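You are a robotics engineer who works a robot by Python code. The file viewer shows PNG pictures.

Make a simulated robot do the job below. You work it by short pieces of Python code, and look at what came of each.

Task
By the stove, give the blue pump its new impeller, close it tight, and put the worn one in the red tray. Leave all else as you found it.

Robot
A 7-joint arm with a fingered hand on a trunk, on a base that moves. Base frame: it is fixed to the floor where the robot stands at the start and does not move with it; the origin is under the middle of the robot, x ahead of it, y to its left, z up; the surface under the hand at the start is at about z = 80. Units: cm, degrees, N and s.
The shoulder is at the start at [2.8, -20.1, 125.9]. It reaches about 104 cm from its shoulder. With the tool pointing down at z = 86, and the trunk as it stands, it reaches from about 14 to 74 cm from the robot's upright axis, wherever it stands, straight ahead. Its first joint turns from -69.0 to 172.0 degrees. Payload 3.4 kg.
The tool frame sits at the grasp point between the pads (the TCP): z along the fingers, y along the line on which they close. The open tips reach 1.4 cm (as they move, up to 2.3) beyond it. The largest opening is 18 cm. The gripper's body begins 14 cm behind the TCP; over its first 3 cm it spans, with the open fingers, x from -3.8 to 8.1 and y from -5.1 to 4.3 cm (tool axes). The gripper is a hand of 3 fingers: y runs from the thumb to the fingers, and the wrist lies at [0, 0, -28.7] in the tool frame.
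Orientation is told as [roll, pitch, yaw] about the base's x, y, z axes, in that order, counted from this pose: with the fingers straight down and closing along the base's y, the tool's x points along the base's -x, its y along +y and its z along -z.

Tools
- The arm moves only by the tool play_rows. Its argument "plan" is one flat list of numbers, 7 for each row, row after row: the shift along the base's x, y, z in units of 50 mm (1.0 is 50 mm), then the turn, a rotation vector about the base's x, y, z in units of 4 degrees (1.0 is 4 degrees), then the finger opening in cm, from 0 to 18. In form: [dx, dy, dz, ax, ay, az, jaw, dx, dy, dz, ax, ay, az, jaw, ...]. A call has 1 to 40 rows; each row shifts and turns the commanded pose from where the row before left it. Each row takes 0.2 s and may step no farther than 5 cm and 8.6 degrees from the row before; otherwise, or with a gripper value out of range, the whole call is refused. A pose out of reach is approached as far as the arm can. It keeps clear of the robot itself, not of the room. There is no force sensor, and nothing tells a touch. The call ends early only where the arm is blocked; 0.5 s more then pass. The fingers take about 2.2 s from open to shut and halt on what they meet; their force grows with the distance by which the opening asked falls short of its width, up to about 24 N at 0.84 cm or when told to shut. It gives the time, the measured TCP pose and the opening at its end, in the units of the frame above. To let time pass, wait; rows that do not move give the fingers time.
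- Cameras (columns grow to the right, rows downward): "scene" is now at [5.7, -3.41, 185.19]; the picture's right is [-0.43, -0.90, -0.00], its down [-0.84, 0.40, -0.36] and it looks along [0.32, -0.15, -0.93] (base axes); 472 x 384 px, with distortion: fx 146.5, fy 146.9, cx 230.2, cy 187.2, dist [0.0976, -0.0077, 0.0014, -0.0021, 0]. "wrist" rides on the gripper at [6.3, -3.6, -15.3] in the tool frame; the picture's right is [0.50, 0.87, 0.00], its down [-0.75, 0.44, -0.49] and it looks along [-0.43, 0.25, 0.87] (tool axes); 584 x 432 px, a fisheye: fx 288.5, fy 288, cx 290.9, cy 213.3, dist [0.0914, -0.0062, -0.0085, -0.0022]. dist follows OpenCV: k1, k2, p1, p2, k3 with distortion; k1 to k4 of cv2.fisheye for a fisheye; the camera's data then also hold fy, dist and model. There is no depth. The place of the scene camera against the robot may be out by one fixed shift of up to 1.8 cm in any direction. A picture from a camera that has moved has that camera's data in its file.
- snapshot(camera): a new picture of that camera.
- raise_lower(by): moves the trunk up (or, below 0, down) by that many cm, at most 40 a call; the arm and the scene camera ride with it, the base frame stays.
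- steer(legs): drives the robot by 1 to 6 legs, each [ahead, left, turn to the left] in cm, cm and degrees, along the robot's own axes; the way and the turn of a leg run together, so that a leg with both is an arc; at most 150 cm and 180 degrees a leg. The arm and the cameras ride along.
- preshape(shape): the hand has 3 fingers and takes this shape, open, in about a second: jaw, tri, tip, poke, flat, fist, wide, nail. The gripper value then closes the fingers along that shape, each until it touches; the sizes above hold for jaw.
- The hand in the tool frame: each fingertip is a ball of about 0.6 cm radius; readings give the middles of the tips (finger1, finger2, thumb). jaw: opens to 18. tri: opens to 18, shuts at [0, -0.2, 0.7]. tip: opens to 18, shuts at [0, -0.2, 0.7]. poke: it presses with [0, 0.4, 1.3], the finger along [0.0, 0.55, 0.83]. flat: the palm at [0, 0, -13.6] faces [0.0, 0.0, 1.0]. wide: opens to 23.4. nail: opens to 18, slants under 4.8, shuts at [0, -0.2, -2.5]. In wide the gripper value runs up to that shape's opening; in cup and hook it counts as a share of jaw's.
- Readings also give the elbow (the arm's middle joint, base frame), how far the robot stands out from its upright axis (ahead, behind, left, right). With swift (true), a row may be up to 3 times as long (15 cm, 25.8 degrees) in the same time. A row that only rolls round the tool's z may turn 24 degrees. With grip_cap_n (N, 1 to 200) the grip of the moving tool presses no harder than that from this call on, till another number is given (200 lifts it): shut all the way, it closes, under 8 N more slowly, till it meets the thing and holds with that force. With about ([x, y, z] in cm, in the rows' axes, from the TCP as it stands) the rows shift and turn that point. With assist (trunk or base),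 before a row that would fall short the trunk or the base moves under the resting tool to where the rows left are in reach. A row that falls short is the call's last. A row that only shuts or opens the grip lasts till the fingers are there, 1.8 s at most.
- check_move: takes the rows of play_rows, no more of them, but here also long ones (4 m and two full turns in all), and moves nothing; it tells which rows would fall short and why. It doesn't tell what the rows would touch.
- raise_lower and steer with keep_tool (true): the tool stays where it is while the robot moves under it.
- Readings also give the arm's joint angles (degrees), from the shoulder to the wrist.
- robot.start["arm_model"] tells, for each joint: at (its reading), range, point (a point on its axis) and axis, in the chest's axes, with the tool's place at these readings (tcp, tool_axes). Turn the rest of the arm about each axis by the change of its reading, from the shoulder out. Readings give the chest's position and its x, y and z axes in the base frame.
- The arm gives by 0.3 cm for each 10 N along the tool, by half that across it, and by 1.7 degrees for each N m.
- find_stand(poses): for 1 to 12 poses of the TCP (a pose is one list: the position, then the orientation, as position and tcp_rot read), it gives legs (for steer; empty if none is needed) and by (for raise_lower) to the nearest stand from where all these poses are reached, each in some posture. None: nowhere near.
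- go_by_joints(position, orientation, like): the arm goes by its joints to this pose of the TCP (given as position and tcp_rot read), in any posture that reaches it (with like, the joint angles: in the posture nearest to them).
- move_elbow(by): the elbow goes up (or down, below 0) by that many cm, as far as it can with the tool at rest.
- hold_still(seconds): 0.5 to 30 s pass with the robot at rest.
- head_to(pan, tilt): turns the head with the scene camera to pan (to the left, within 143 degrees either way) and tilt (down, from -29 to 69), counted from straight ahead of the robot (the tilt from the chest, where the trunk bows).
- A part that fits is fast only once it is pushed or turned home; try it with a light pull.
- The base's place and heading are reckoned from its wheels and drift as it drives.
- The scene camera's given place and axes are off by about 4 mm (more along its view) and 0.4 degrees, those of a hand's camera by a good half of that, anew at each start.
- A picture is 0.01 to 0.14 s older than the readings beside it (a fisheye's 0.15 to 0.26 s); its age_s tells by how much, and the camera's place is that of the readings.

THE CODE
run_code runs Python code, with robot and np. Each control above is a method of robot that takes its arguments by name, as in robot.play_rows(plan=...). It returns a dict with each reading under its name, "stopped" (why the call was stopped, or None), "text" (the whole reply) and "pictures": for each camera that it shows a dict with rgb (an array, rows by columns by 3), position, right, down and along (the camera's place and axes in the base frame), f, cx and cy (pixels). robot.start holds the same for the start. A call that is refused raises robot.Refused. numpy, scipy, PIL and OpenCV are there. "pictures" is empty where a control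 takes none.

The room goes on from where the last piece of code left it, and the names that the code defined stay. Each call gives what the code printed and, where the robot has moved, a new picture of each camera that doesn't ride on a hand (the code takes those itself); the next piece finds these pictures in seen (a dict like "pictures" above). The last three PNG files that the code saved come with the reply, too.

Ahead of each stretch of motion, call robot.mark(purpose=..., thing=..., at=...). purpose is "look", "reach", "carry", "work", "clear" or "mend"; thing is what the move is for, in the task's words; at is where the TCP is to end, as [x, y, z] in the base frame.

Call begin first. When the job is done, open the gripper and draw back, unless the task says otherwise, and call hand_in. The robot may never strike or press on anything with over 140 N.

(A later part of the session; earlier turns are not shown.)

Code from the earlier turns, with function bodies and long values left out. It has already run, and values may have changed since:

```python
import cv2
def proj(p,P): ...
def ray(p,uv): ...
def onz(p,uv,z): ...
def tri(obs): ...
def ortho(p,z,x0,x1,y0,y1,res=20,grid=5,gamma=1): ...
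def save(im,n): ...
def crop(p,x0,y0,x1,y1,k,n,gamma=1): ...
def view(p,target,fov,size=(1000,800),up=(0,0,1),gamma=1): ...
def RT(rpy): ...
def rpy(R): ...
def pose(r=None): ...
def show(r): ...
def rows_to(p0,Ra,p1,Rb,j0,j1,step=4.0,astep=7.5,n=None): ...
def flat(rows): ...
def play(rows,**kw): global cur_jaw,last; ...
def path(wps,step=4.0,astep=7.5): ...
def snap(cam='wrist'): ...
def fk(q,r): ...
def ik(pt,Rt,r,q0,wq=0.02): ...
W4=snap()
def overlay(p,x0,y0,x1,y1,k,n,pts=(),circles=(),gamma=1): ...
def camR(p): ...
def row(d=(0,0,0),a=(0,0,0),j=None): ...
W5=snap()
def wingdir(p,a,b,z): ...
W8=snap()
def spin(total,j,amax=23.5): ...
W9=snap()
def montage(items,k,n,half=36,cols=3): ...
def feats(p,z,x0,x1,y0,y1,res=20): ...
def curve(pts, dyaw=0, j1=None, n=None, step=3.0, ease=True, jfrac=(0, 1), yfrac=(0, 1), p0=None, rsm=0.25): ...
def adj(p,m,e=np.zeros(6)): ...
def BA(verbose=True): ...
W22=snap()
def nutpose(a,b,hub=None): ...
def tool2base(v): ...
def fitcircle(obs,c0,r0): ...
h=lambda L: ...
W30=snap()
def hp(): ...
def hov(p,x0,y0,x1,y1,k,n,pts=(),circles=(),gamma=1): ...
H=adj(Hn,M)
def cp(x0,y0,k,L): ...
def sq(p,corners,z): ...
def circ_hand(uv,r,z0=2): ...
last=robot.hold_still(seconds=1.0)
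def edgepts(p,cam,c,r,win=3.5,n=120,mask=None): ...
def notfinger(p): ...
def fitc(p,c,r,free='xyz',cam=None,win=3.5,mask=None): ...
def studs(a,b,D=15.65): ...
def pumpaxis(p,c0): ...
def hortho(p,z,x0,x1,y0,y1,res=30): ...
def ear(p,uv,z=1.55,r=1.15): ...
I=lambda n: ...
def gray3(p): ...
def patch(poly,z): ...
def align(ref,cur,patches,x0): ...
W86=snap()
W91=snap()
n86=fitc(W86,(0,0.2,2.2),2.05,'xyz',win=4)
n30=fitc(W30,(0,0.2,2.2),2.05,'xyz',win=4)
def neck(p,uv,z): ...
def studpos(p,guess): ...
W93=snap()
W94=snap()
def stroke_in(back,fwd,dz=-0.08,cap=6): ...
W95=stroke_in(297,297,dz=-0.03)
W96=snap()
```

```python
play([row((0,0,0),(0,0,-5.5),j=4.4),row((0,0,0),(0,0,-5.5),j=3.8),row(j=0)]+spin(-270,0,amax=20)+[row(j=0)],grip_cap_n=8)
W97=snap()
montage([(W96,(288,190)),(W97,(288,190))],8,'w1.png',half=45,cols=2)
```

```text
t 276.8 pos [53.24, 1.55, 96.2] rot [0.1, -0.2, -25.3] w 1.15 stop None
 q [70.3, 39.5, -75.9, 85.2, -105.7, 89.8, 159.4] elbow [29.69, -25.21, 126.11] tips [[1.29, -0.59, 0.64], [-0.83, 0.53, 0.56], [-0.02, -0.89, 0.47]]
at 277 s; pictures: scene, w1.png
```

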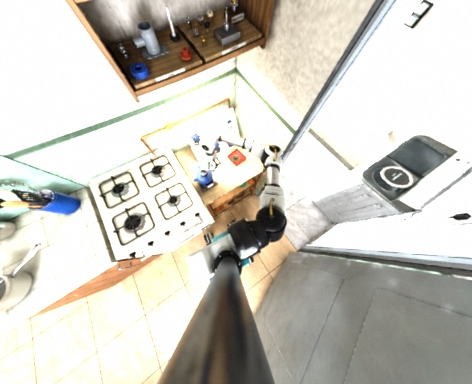

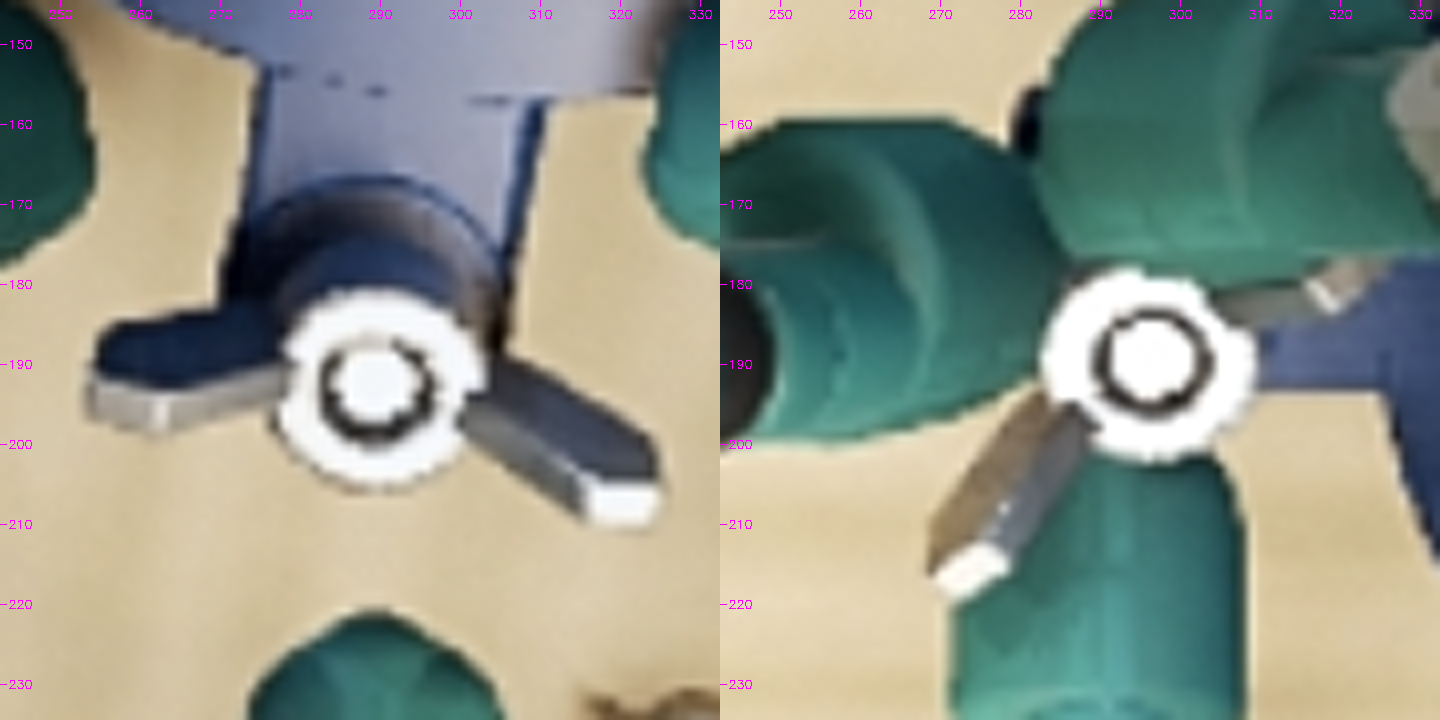

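```python
play([row(j=4.8),row(j=4.8)])
W98=snap()
montage([(W5,(288,188)),(W4,(288,186)),(W22,(283,174)),(W9,(289,190)),(W96,(289,192)),(W98,(288,191))],8,'w1.png',half=30,cols=3)
```

```text
t 279.0 pos [53.21, 2.01, 96.33] rot [0.3, 0.3, -25.1] w 4.81 stop None
 q [70.2, 39.5, -75.8, 85.1, -105.2, 89.7, 159.0] elbow [29.79, -24.98, 126.42] tips [[2.61, 1.75, 0.83], [-2.61, 1.53, 0.69], [0.0, -3.02, 0.73]]
at 279 s; pictures: scene, w1.png
```

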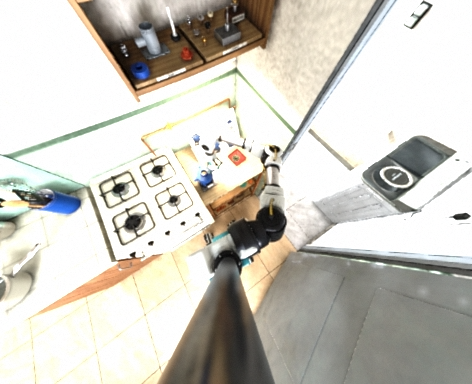

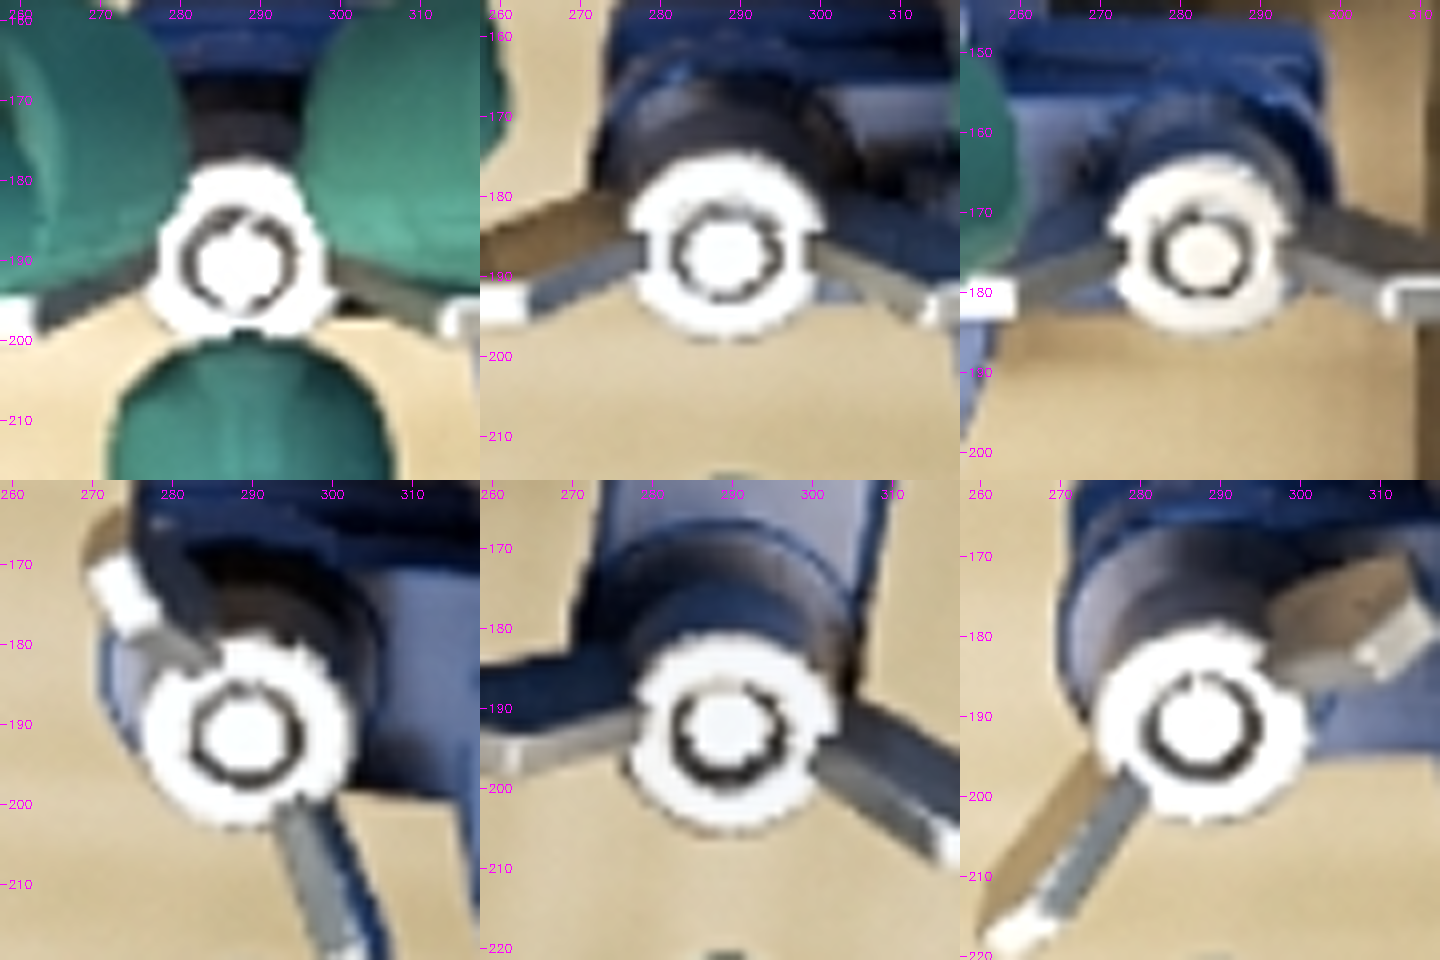

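```python
print(nutpose((263.5,217.5),(313,180)))
# housing vs cover, W30 (as found, nuts off) -> W86 (put back)
z0=n30[0][2]
HP=[patch([(186,108),(205,77),(236,95),(224,106),(210,130)],z0+4.6),patch([(262,58),(274,40),(292,54),(288,66),(266,68)],z0+16.7),patch([(357,106),(372,116),(364,128)],z0+16.7)]
print('housing',align(W30,W86,HP,[0,0,-0.3,-1.5]),'pipe',align(W30,W86,HP[:1],[0,0,-0.3,-1.5]),'neck dz',n86[0][2]-z0)
ims=[]
for p in (W4,W9,W98):
    crop(p,255,140,345,230,5,'/tmp/a.bmp',gamma=0.55); ims.append(I('a'))
ims2=[]
for p in (W8,W91,W96):
    crop(p,255,130,345,220,5,'/tmp/a.bmp',gamma=0.55); ims2.append(I('a'))
save(np.vstack([np.hstack(ims),np.hstack(ims2)]),'w1.png')
save(np.hstack([cv2.resize(p['rgb'][60:290,290:560],None,fx=2.6,fy=2.6,interpolation=cv2.INTER_CUBIC) for p in (W9,W98)]),'w2.png')
```

```text
{'wingz': np.float64(-1.2), 'c': array([ 0.27, -0.2 ]), 'ang': np.float64(19.7)}
housing (array([ 0.2  ,  0.208, -0.581, -2.801]), np.float64(107.5)) pipe (array([ 0.143,  0.149, -0.414, -2.72 ]), np.float64(19.0)) neck dz -0.3979999999999999
at 279 s; pictures: w1.png, w2.png
```

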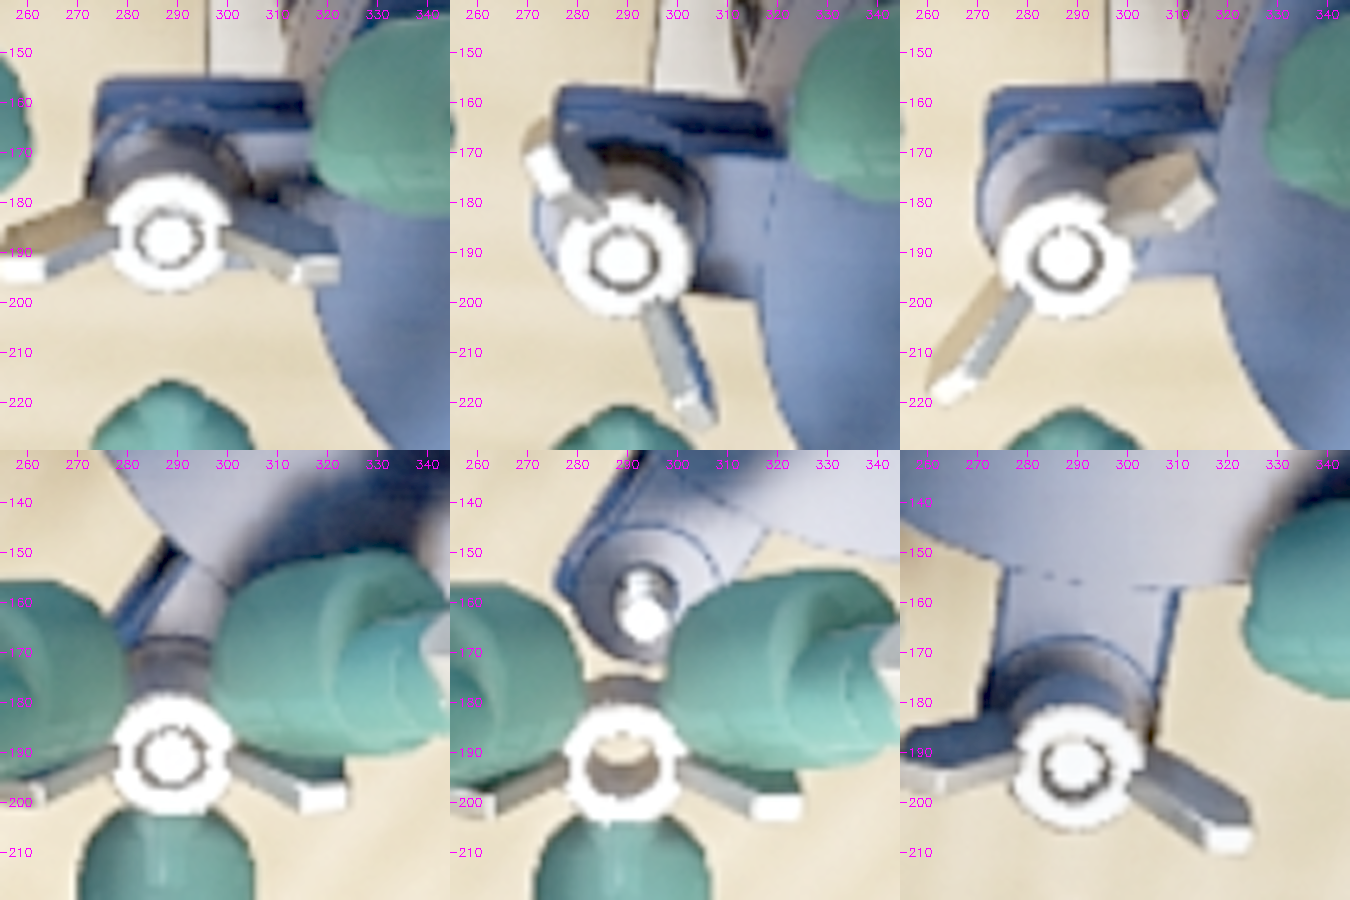

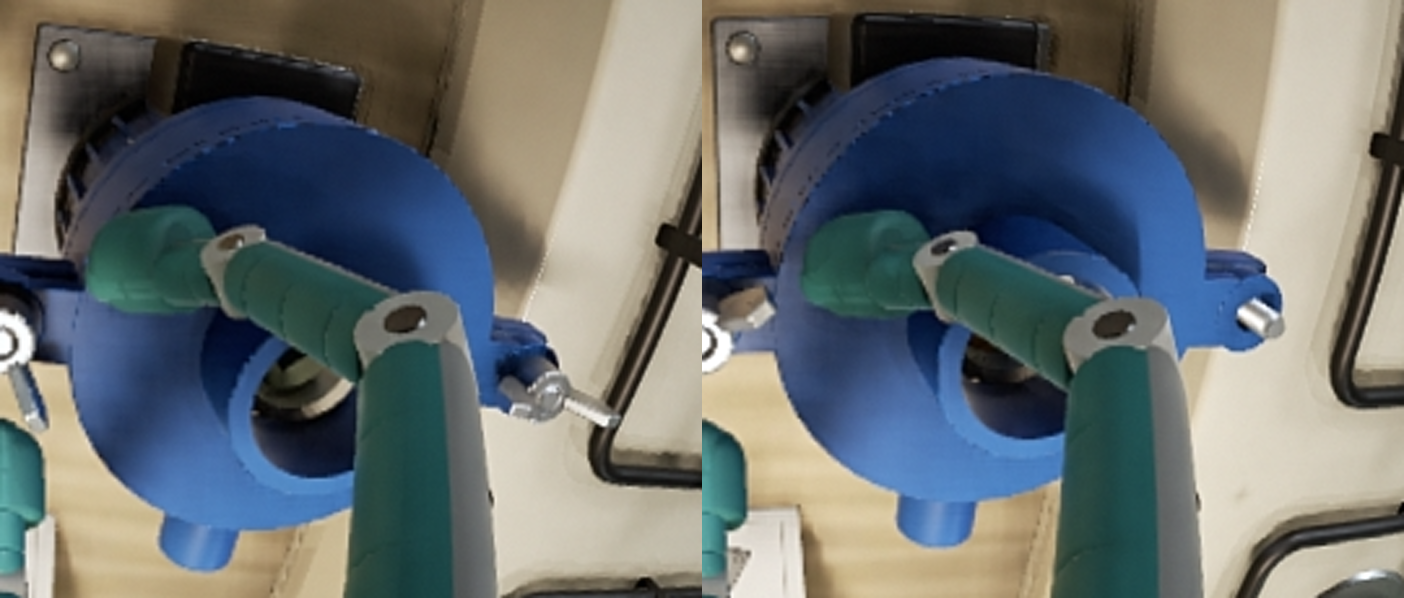

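```python
play(spin(280,4.8)+[row((0,0,-0.05),j=3.4),row(j=2.0)]+spin(-282,2.0,amax=20)+[row(j=2.0)],grip_cap_n=8)
W99=snap()
montage([(W98,(288,190)),(W99,(288,190))],8,'w1.png',half=45,cols=2)
```

```text
t 287.0 pos [52.99, 1.78, 96.03] rot [0.0, 0.4, -27.4] w 2.12 stop None
 q [70.4, 39.4, -76.0, 85.1, -105.1, 90.0, 161.3] elbow [29.68, -24.94, 125.94] tips [[1.84, 0.61, 0.73], [-1.48, 0.79, 0.69], [0.03, -1.68, 0.76]]
at 287 s; pictures: scene, w1.png
```

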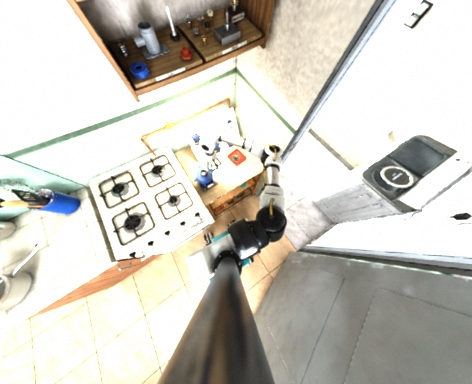

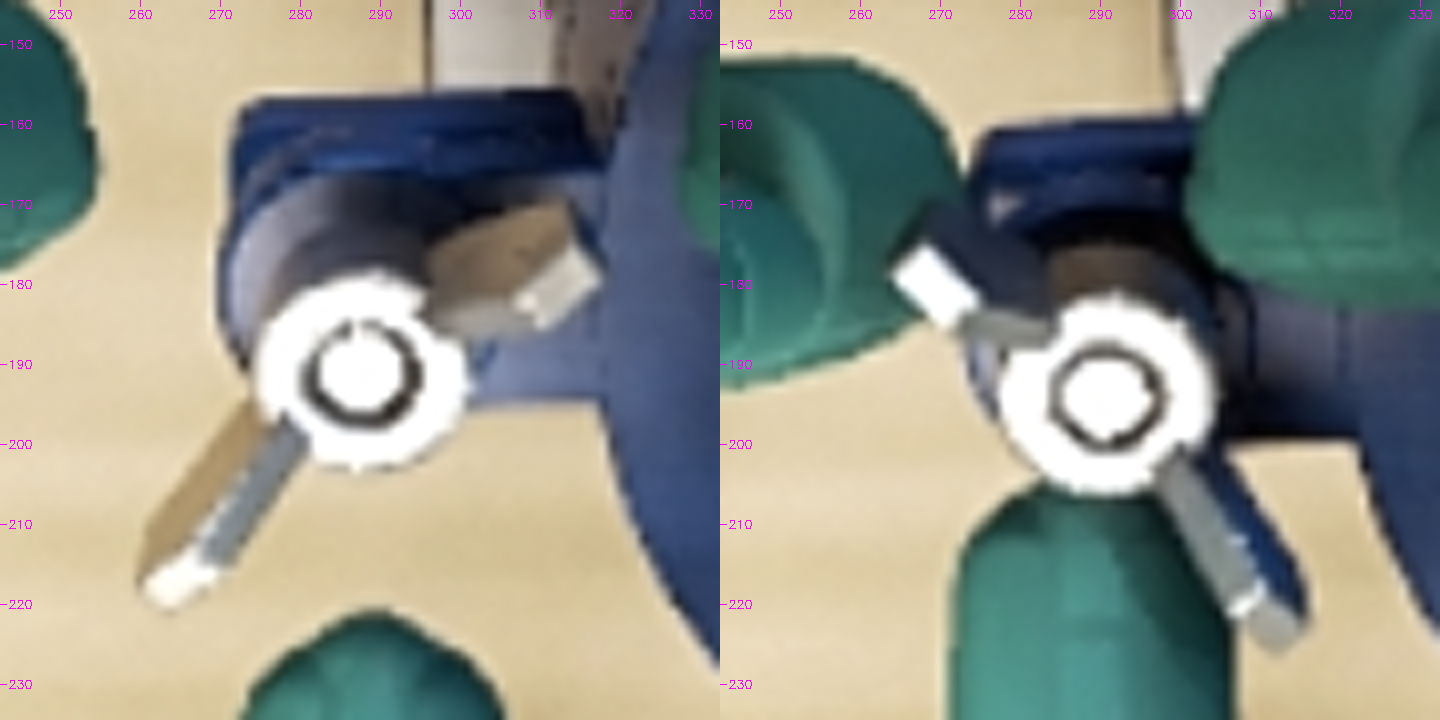

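```python
def wang(a,b,z=-0.3):
    A,B=onz(H,[a,b],z); t=np.degrees(np.arctan2(*(B-A)[[1,0]]))%180
    return round(t,1),round((last['tcp_rot'][2]+180-t)%180,1)
print(wang((269.5,180.5),(310.5,222)))
play([row((0,0,0.2),j=3.5),row(j=4.8)]+spin(253,4.8)+[row(j=2.0)]+spin(-125,2.0,amax=16)+[row(j=2.0)],grip_cap_n=8)
W100=snap()
montage([(W99,(288,190)),(W100,(288,190))],8,'w1.png',half=45,cols=2)
```

```text
(np.float64(108.5), np.float64(44.1))
t 294.1 pos [53.24, 1.95, 96.21] rot [0.0, 0.1, 101.0] w 1.96 stop None
 q [74.6, 39.6, -82.3, 85.0, -102.1, 86.7, 34.0] elbow [30.38, -24.71, 128.21] tips [[1.42, 0.83, 0.85], [-1.47, 0.67, 0.65], [0.03, -1.68, 0.76]]
at 294 s; pictures: scene, w1.png
```

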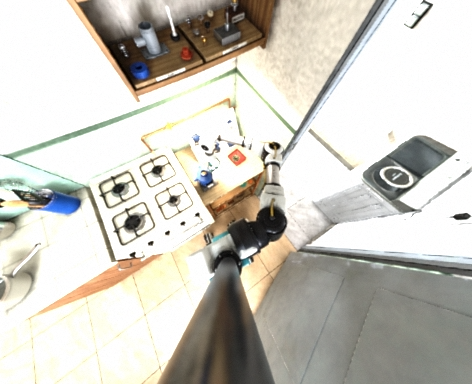

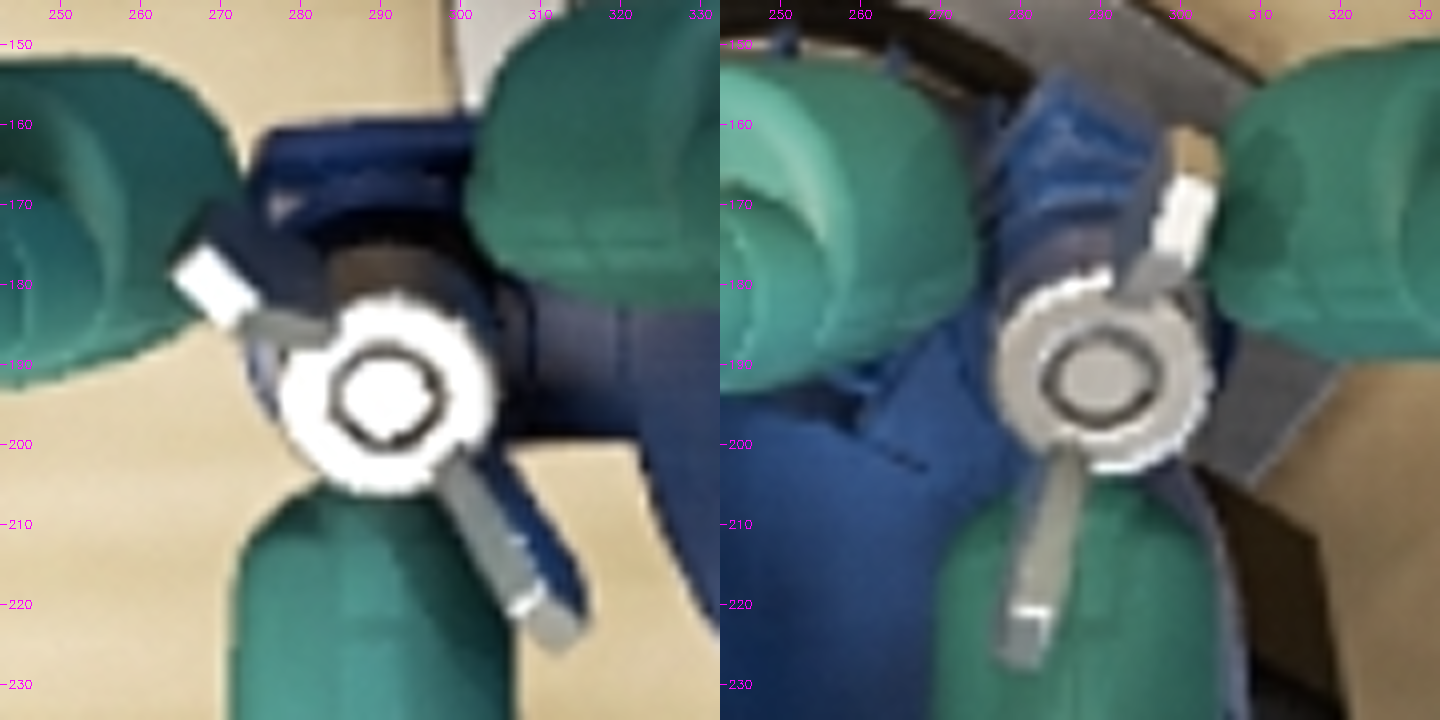

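```python
print(wang((300.3,171.5),(280.5,224.3)))
play([row(a=(0,0,-8),j=2.0)]*5+[row(j=2.0),row(j=2.0)])
W101=snap()
montage([(W100,(288,190)),(W101,(288,190))],8,'w1.png',half=45,cols=2)
```

```text
(np.float64(168.5), np.float64(112.5))
t 295.7 pos [53.1, 1.92, 96.22] rot [0.2, -0.1, 60.8] w 1.92 stop None
 q [73.3, 39.7, -80.7, 85.0, -102.8, 87.4, 73.9] elbow [30.21, -24.98, 127.57] tips [[1.42, 0.83, 0.85], [-1.3, 0.83, 0.69], [0.03, -1.68, 0.76]]
at 296 s; pictures: scene, w1.png
```

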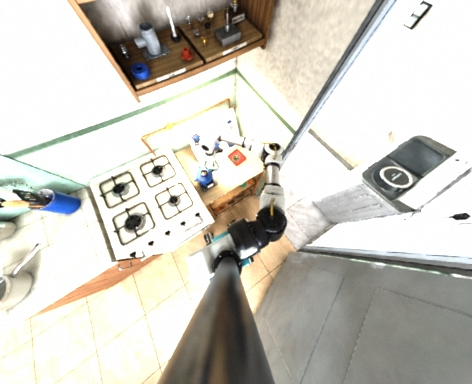

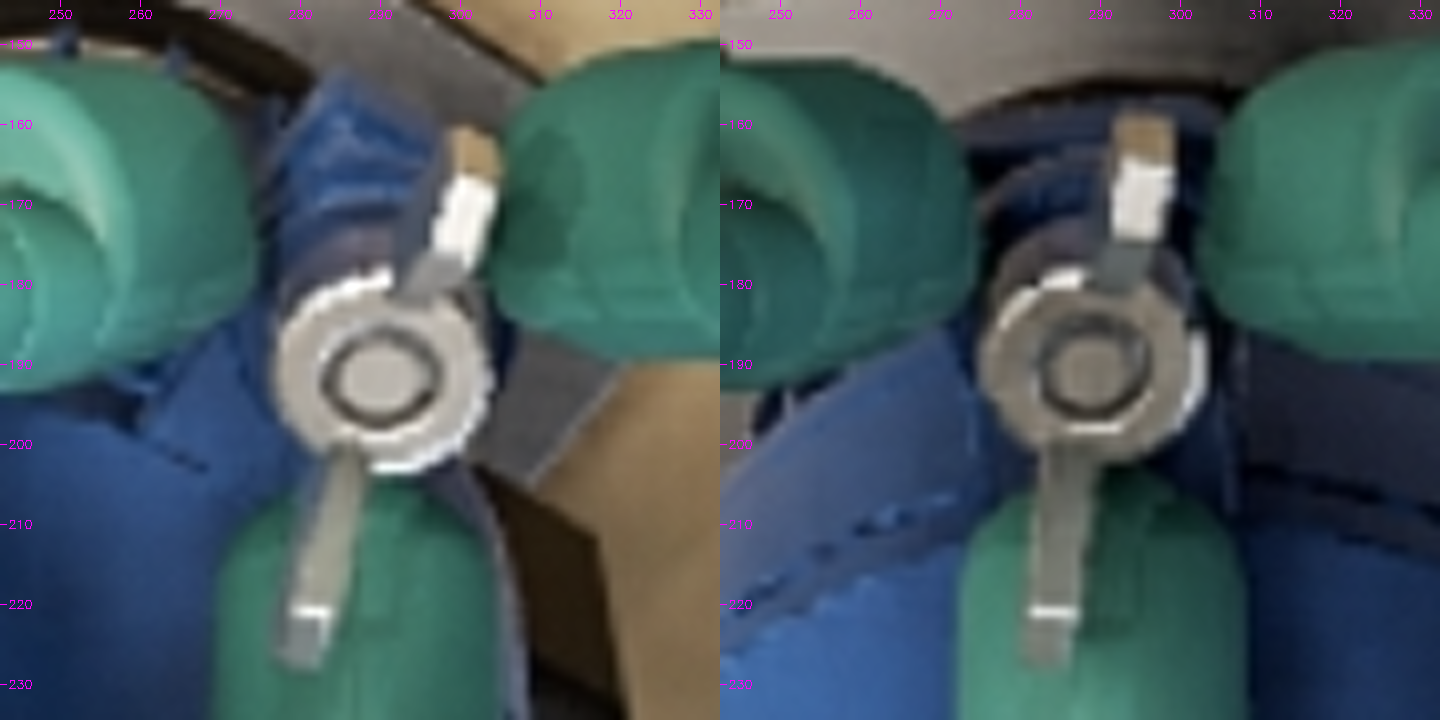

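```python
print(wang((295.3,169.5),(284,224.3)))
play([row(a=(0,0,8),j=2.0),row(a=(0,0,8),j=2.0),row((0,0,0.25),(0,0,6),j=1.9),row((0,0,0.25),j=1.6),row(j=1.55)]+[row(a=(0,0,-8),j=1.55)]*5+[row(j=1.55),row(j=1.55)],grip_cap_n=12)
W102=snap()
montage([(W101,(288,190)),(W102,(288,190))],8,'w1.png',half=45,cols=2)
```

```text
(np.float64(160.4), np.float64(80.4))
t 298.6 pos [53.09, 1.98, 96.71] rot [0.1, 0.0, 42.6] w 1.52 stop None
 q [72.6, 39.5, -78.9, 85.1, -103.6, 88.8, 91.9] elbow [30.16, -24.93, 127.6] tips [[1.16, 0.81, 0.59], [-1.21, 0.71, 0.7], [0.0, -1.47, 0.81]]
at 299 s; pictures: scene, w1.png
```

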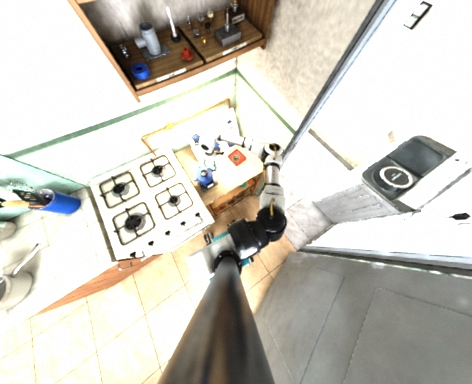

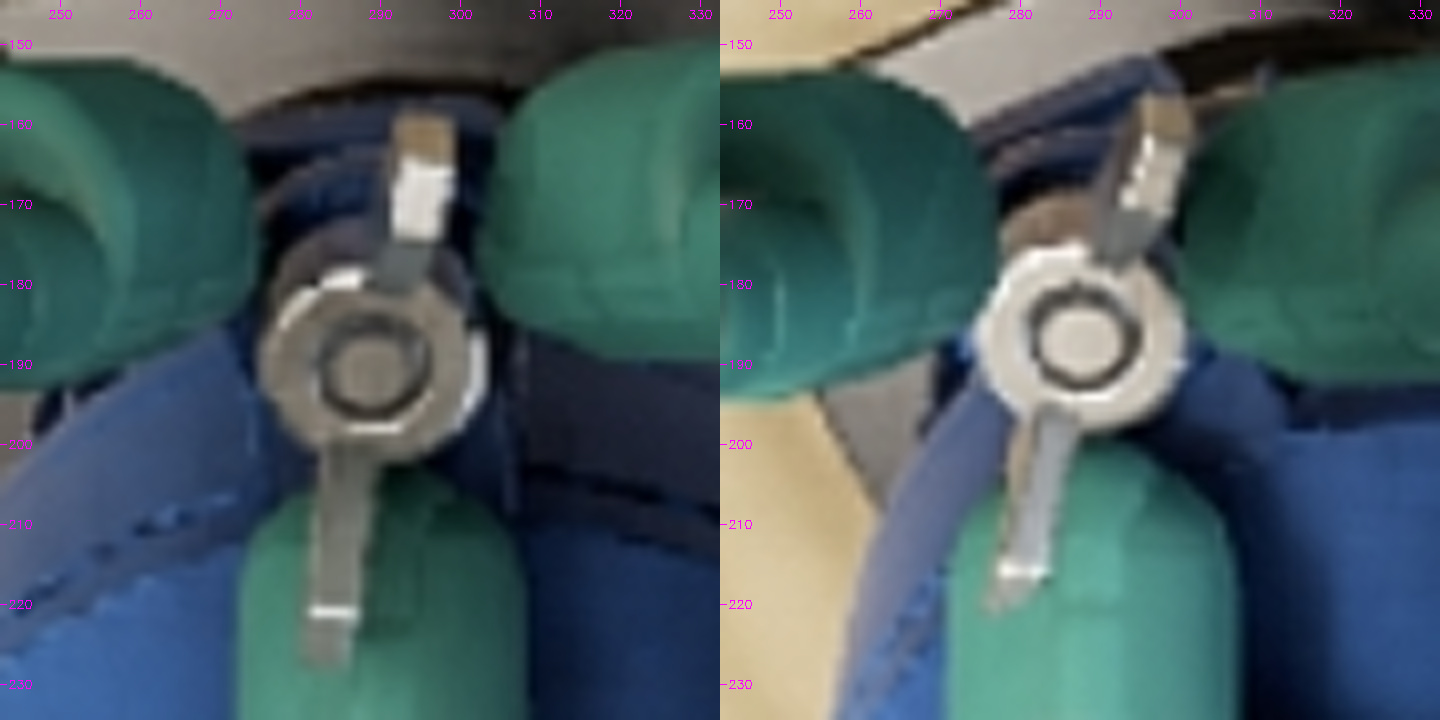

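```python
print(wang((296.5,167),(279,218.5),z=0.1))
play([row(a=(0,0,-8),j=1.55)]*5+[row(j=1.55),row(j=1.55)])
W103=snap()
montage([(W102,(288,190)),(W103,(288,190))],8,'w1.png',half=45,cols=2)
```

```text
(np.float64(167.2), np.float64(55.4))
t 300.7 pos [53.11, 1.97, 96.73] rot [0.2, -0.1, 2.8] w 1.72 stop None
 q [72.3, 39.8, -77.9, 85.7, -103.8, 89.2, 131.8] elbow [29.83, -24.93, 126.79] tips [[1.25, 0.67, 0.8], [-1.23, 0.74, 0.73], [-0.07, -1.51, 0.73]]
at 301 s; pictures: scene, w1.png
```

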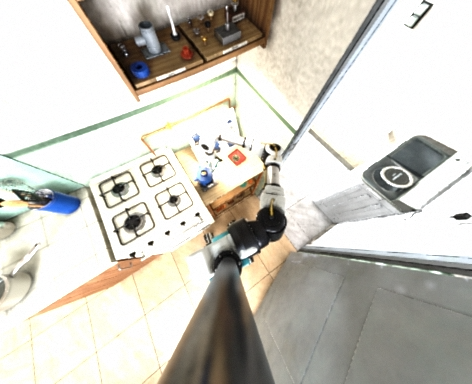

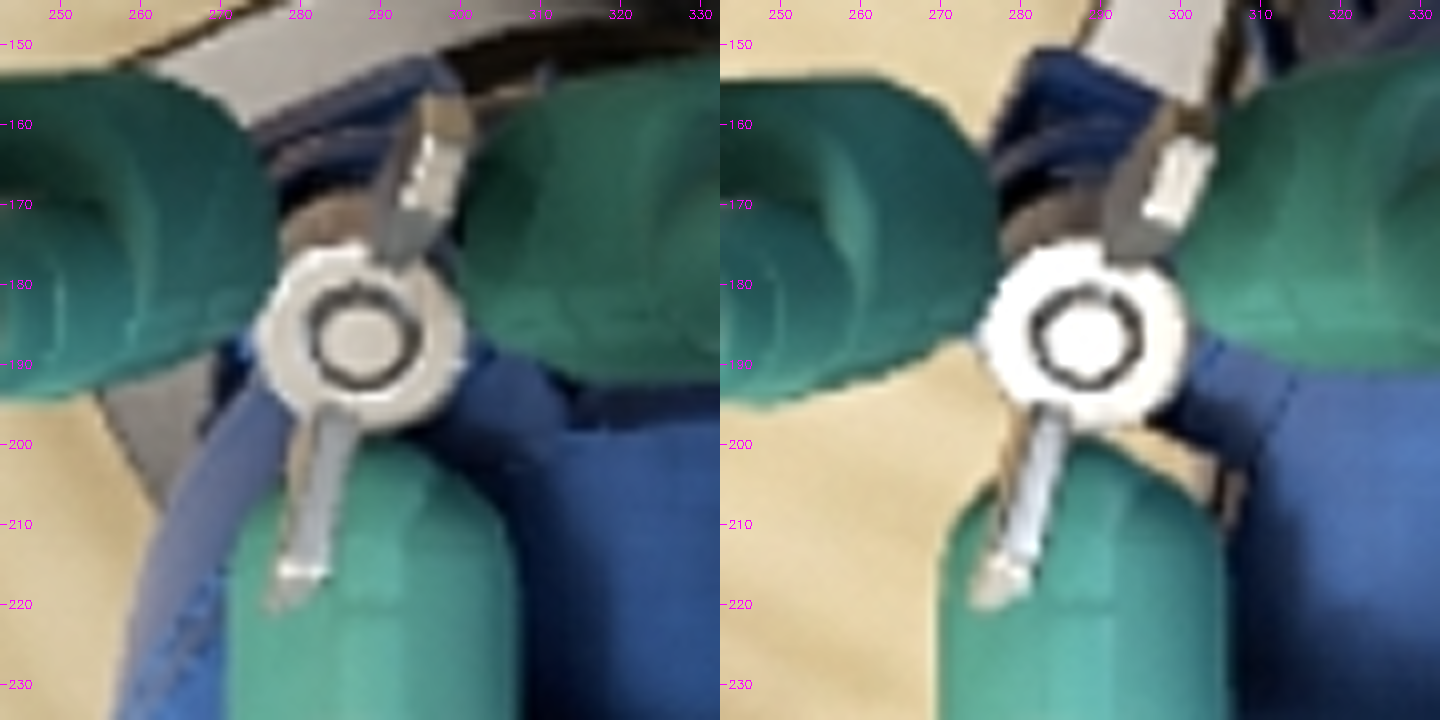

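```python
print(wang((299.5,167.3),(278,217.5),z=0.1))
play([row(a=(0,0,-8),j=1.55)]*4+[row(j=1.55),row(j=1.55)])
W104=snap()
montage([(W5,(288,190)),(W104,(288,190))],8,'w1.png',half=45,cols=2)
```

```text
(np.float64(171.2), np.float64(11.6))
t 302.3 pos [53.34, 1.94, 96.81] rot [0.4, 0.2, -29.1] w 1.67 stop None
 q [70.7, 39.6, -75.4, 85.4, -104.9, 90.4, 163.0] elbow [29.65, -24.96, 126.19] tips [[1.25, 0.67, 0.8], [-1.18, 0.72, 0.65], [-0.07, -1.51, 0.73]]
at 302 s; pictures: scene, w1.png
```

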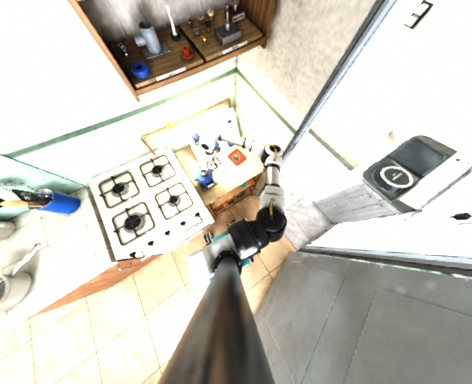

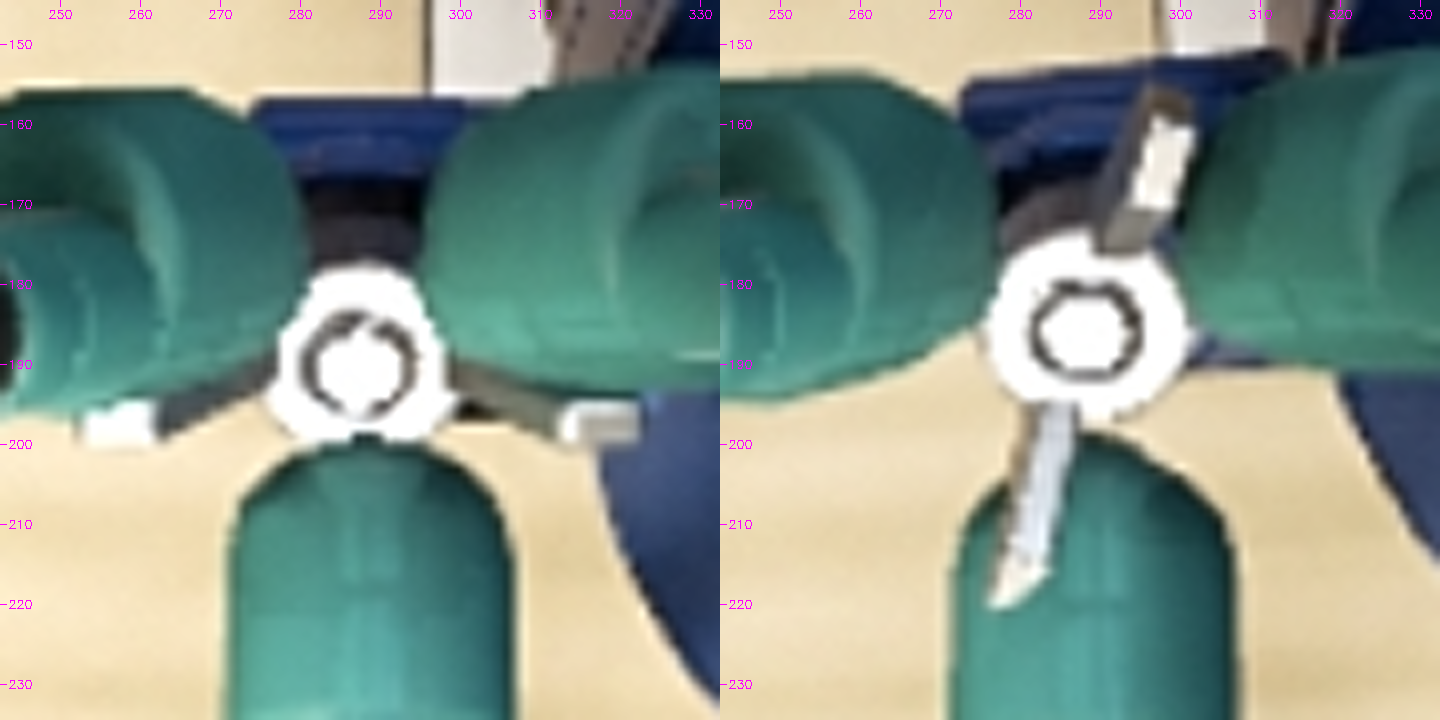

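```python
print(wang((297.5,165),(279.5,217.5),z=0.1))
play([row(j=4.8)]+spin(193,4.8)+[row((0,0,-0.15),j=3.5),row(j=1.55)]+[row(a=(0,0,-8.5),j=1.55)]*10+[row(j=1.55),row(j=1.55)])
W105=snap()
montage([(W104,(288,190)),(W105,(288,190))],8,'w1.png',half=45,cols=2)
```

```text
(np.float64(167.3), np.float64(163.6))
t 309.6 pos [53.15, 1.87, 96.59] rot [0.4, -0.2, 78.7] w 1.67 stop None
 q [74.6, 40.0, -81.7, 85.2, -101.6, 87.3, 56.1] elbow [30.3, -25.47, 128.13] tips [[0.97, 0.68, 0.64], [-1.08, 0.76, 0.65], [0.02, -1.3, 0.65]]
at 310 s; pictures: scene, w1.png
```

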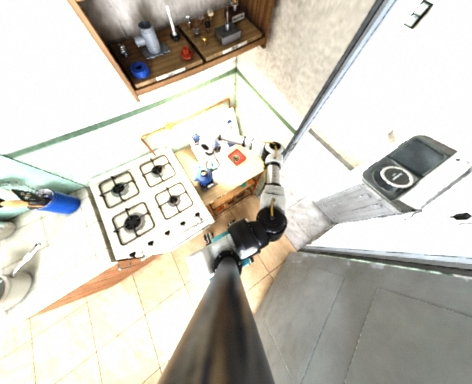

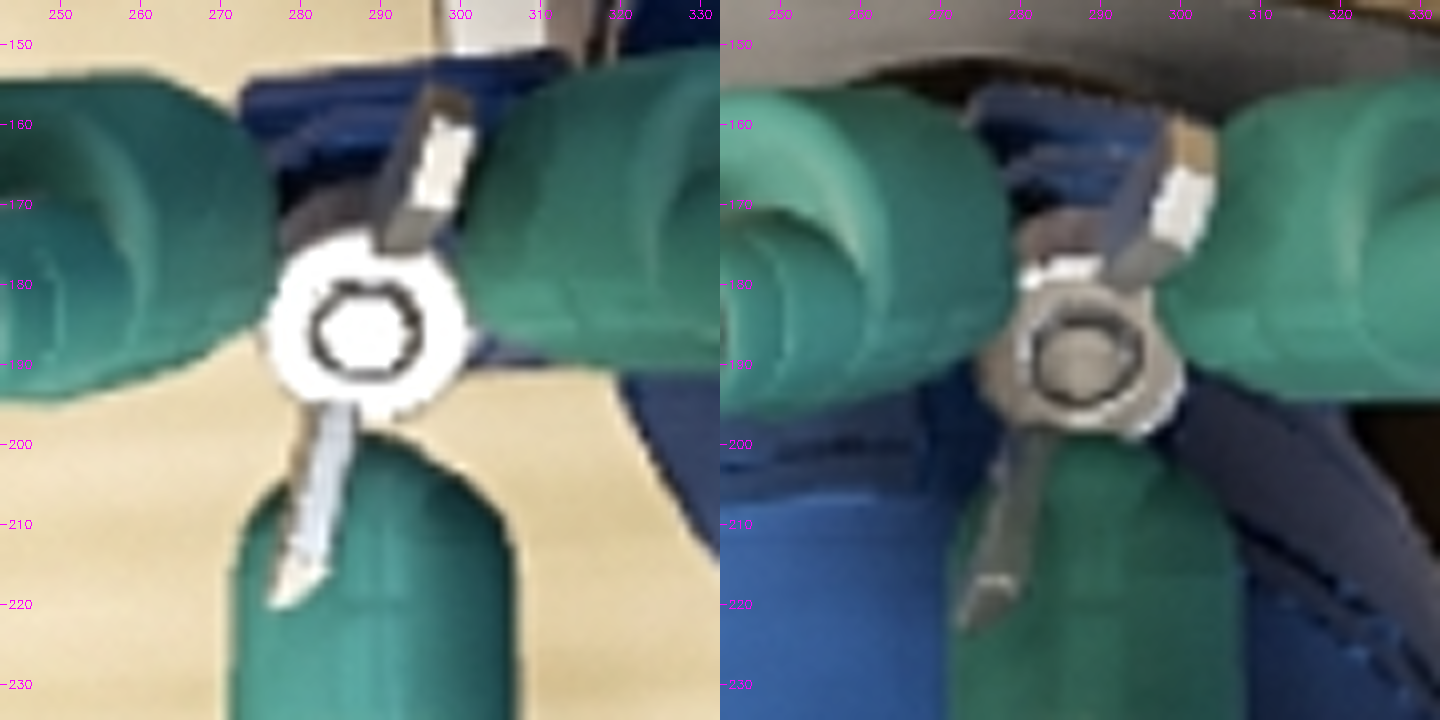

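```python
print(wang((300,170.5),(276.5,219.5),z=0))
play([row(a=(0,0,-8.5),j=1.55)]*7+[row(j=1.55),row(j=1.55)])
W106=snap()
montage([(W105,(288,190)),(W106,(288,190))],8,'w1.png',half=45,cols=2)
```

```text
(np.float64(173.4), np.float64(85.3))
t 312.0 pos [53.04, 2.0, 96.56] rot [0.3, -0.2, 19.2] w 1.68 stop None
 q [72.7, 39.9, -78.9, 85.6, -103.3, 88.4, 115.5] elbow [29.73, -25.06, 127.25] tips [[0.97, 0.59, 0.66], [-0.95, 0.61, 0.57], [0.02, -1.3, 0.65]]
at 312 s; pictures: scene, w1.png
```

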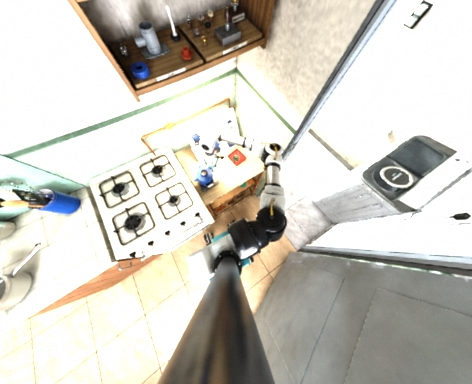

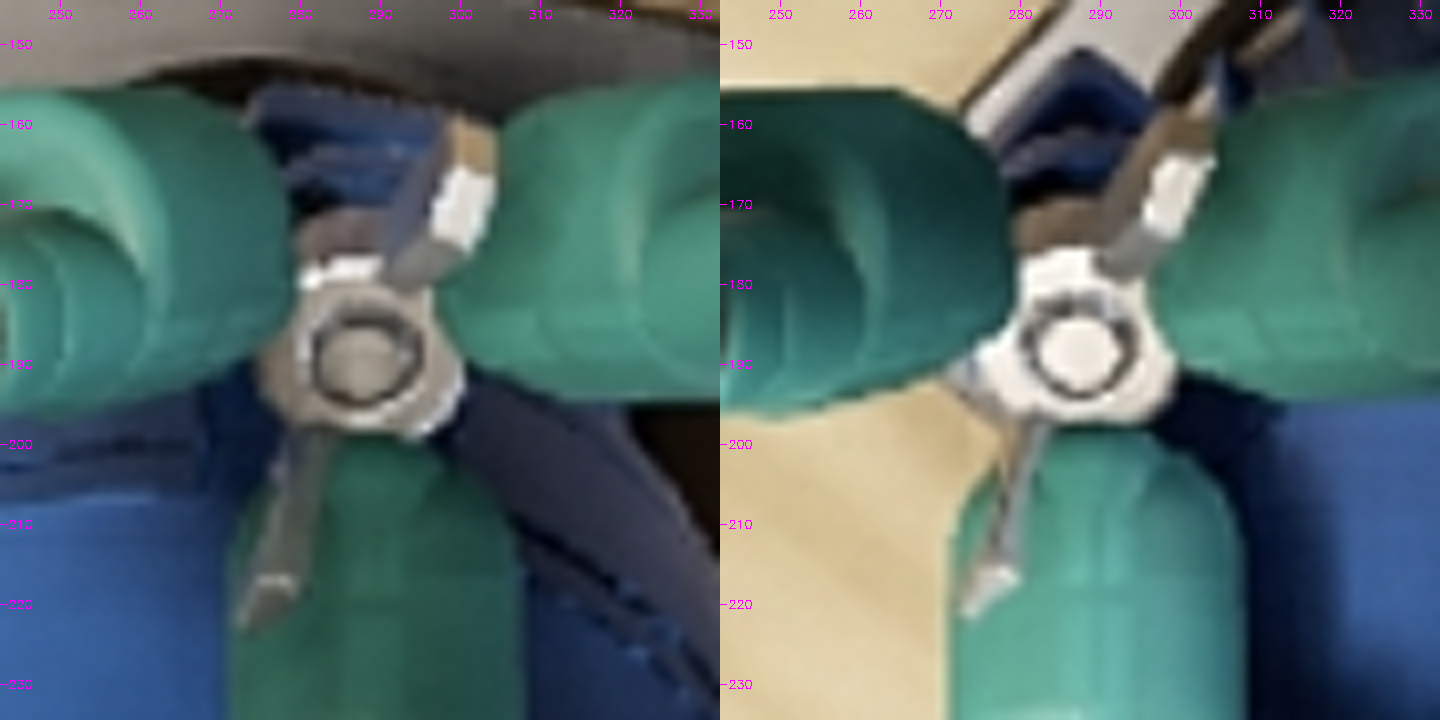

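```python
print(wang((299,169),(276,218.3),z=0.1))
play([row(a=(0,0,-8),j=1.55)]*6+[row(j=1.55),row(j=1.55)])
W107=snap()
montage([(W5,(288,190)),(W107,(288,190))],8,'w1.png',half=45,cols=2)
```

```text
(np.float64(173.0), np.float64(26.2))
t 313.9 pos [53.17, 2.2, 96.69] rot [0.4, 0.5, -28.5] w 1.77 stop None
 q [70.4, 39.4, -75.3, 85.2, -105.0, 90.4, 162.4] elbow [29.99, -24.8, 126.22] tips [[0.98, 0.5, 0.62], [-0.86, 0.79, 0.63], [0.0, -1.42, 0.6]]
at 314 s; pictures: scene, w1.png
```

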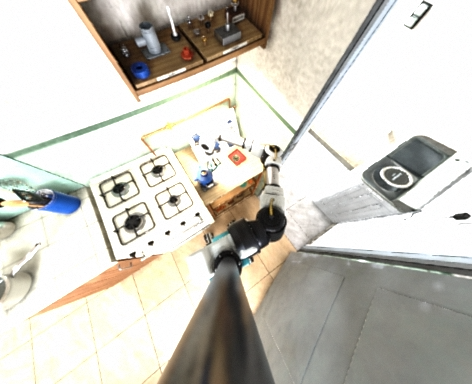

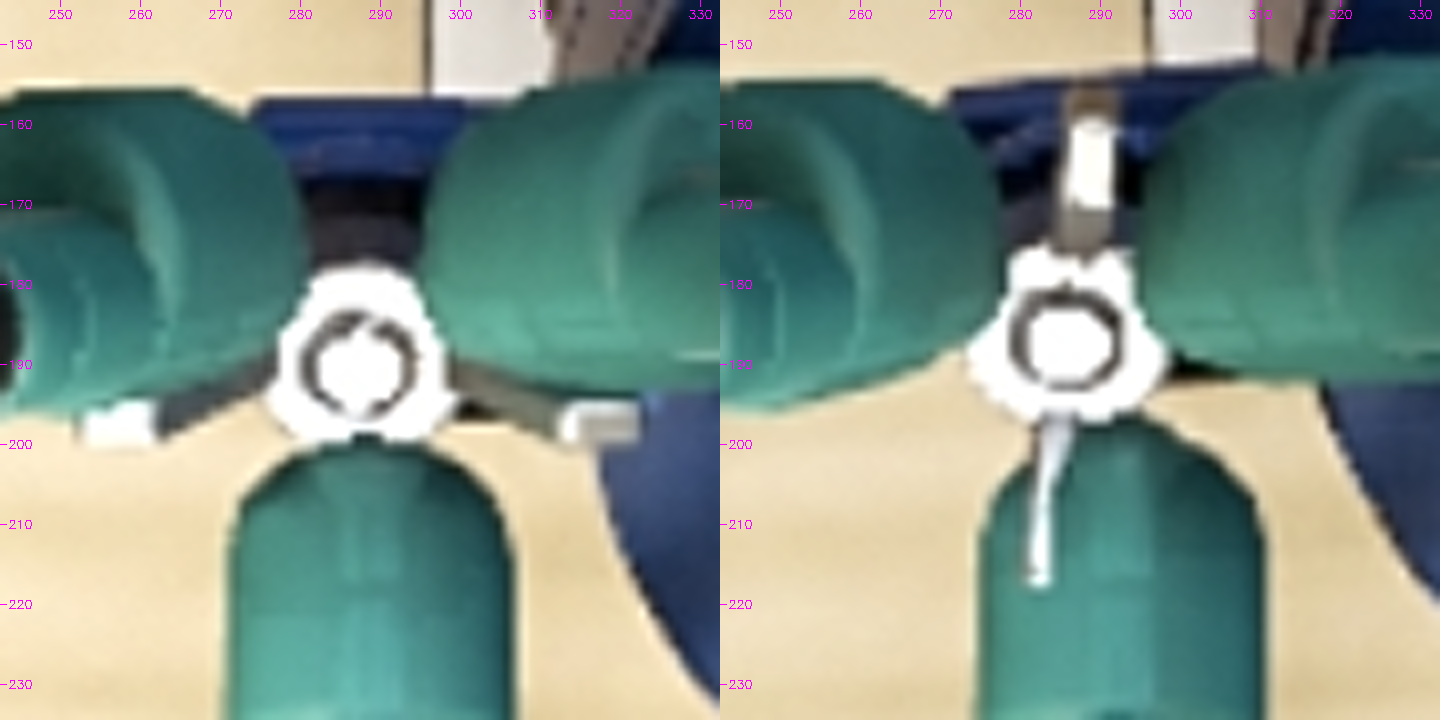

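```python
print(wang((288.7,164.5),(282.3,217.5),z=0.1))
play([row(a=(0,0,6),j=3.0),row(j=4.8)]+spin(80,4.8)+[row((0,0,-0.1),j=3.5),row(j=1.55),row(j=1.55)])
W108=snap()
play([row(a=(0,0,-7),j=1.55)]*5+[row(j=1.55),row(j=1.55)])
W109=snap()
montage([(W108,(288,190)),(W109,(288,190))],8,'w1.png',half=45,cols=2)
```

```text
(np.float64(156.6), np.float64(174.9))
t 318.3 pos [53.31, 1.82, 96.45] rot [0.2, 0.2, 57.3] w 1.74 stop None
 q [74.0, 39.7, -81.1, 84.8, -102.3, 87.6, 77.3] elbow [30.34, -25.01, 127.97] tips [[1.26, 0.65, 0.55], [-1.22, 0.75, 0.73], [0.0, -1.2, 0.55]]
t 320.4 pos [53.31, 1.77, 96.45] rot [0.1, 0.1, 22.2] w 1.62 stop None
 q [72.4, 39.6, -78.7, 85.0, -103.7, 88.7, 112.1] elbow [29.88, -24.73, 127.12] tips [[1.36, 0.3, 0.61], [-1.03, 0.67, 0.71], [-0.07, -1.11, 0.61]]
at 320 s; pictures: scene, w1.png
```

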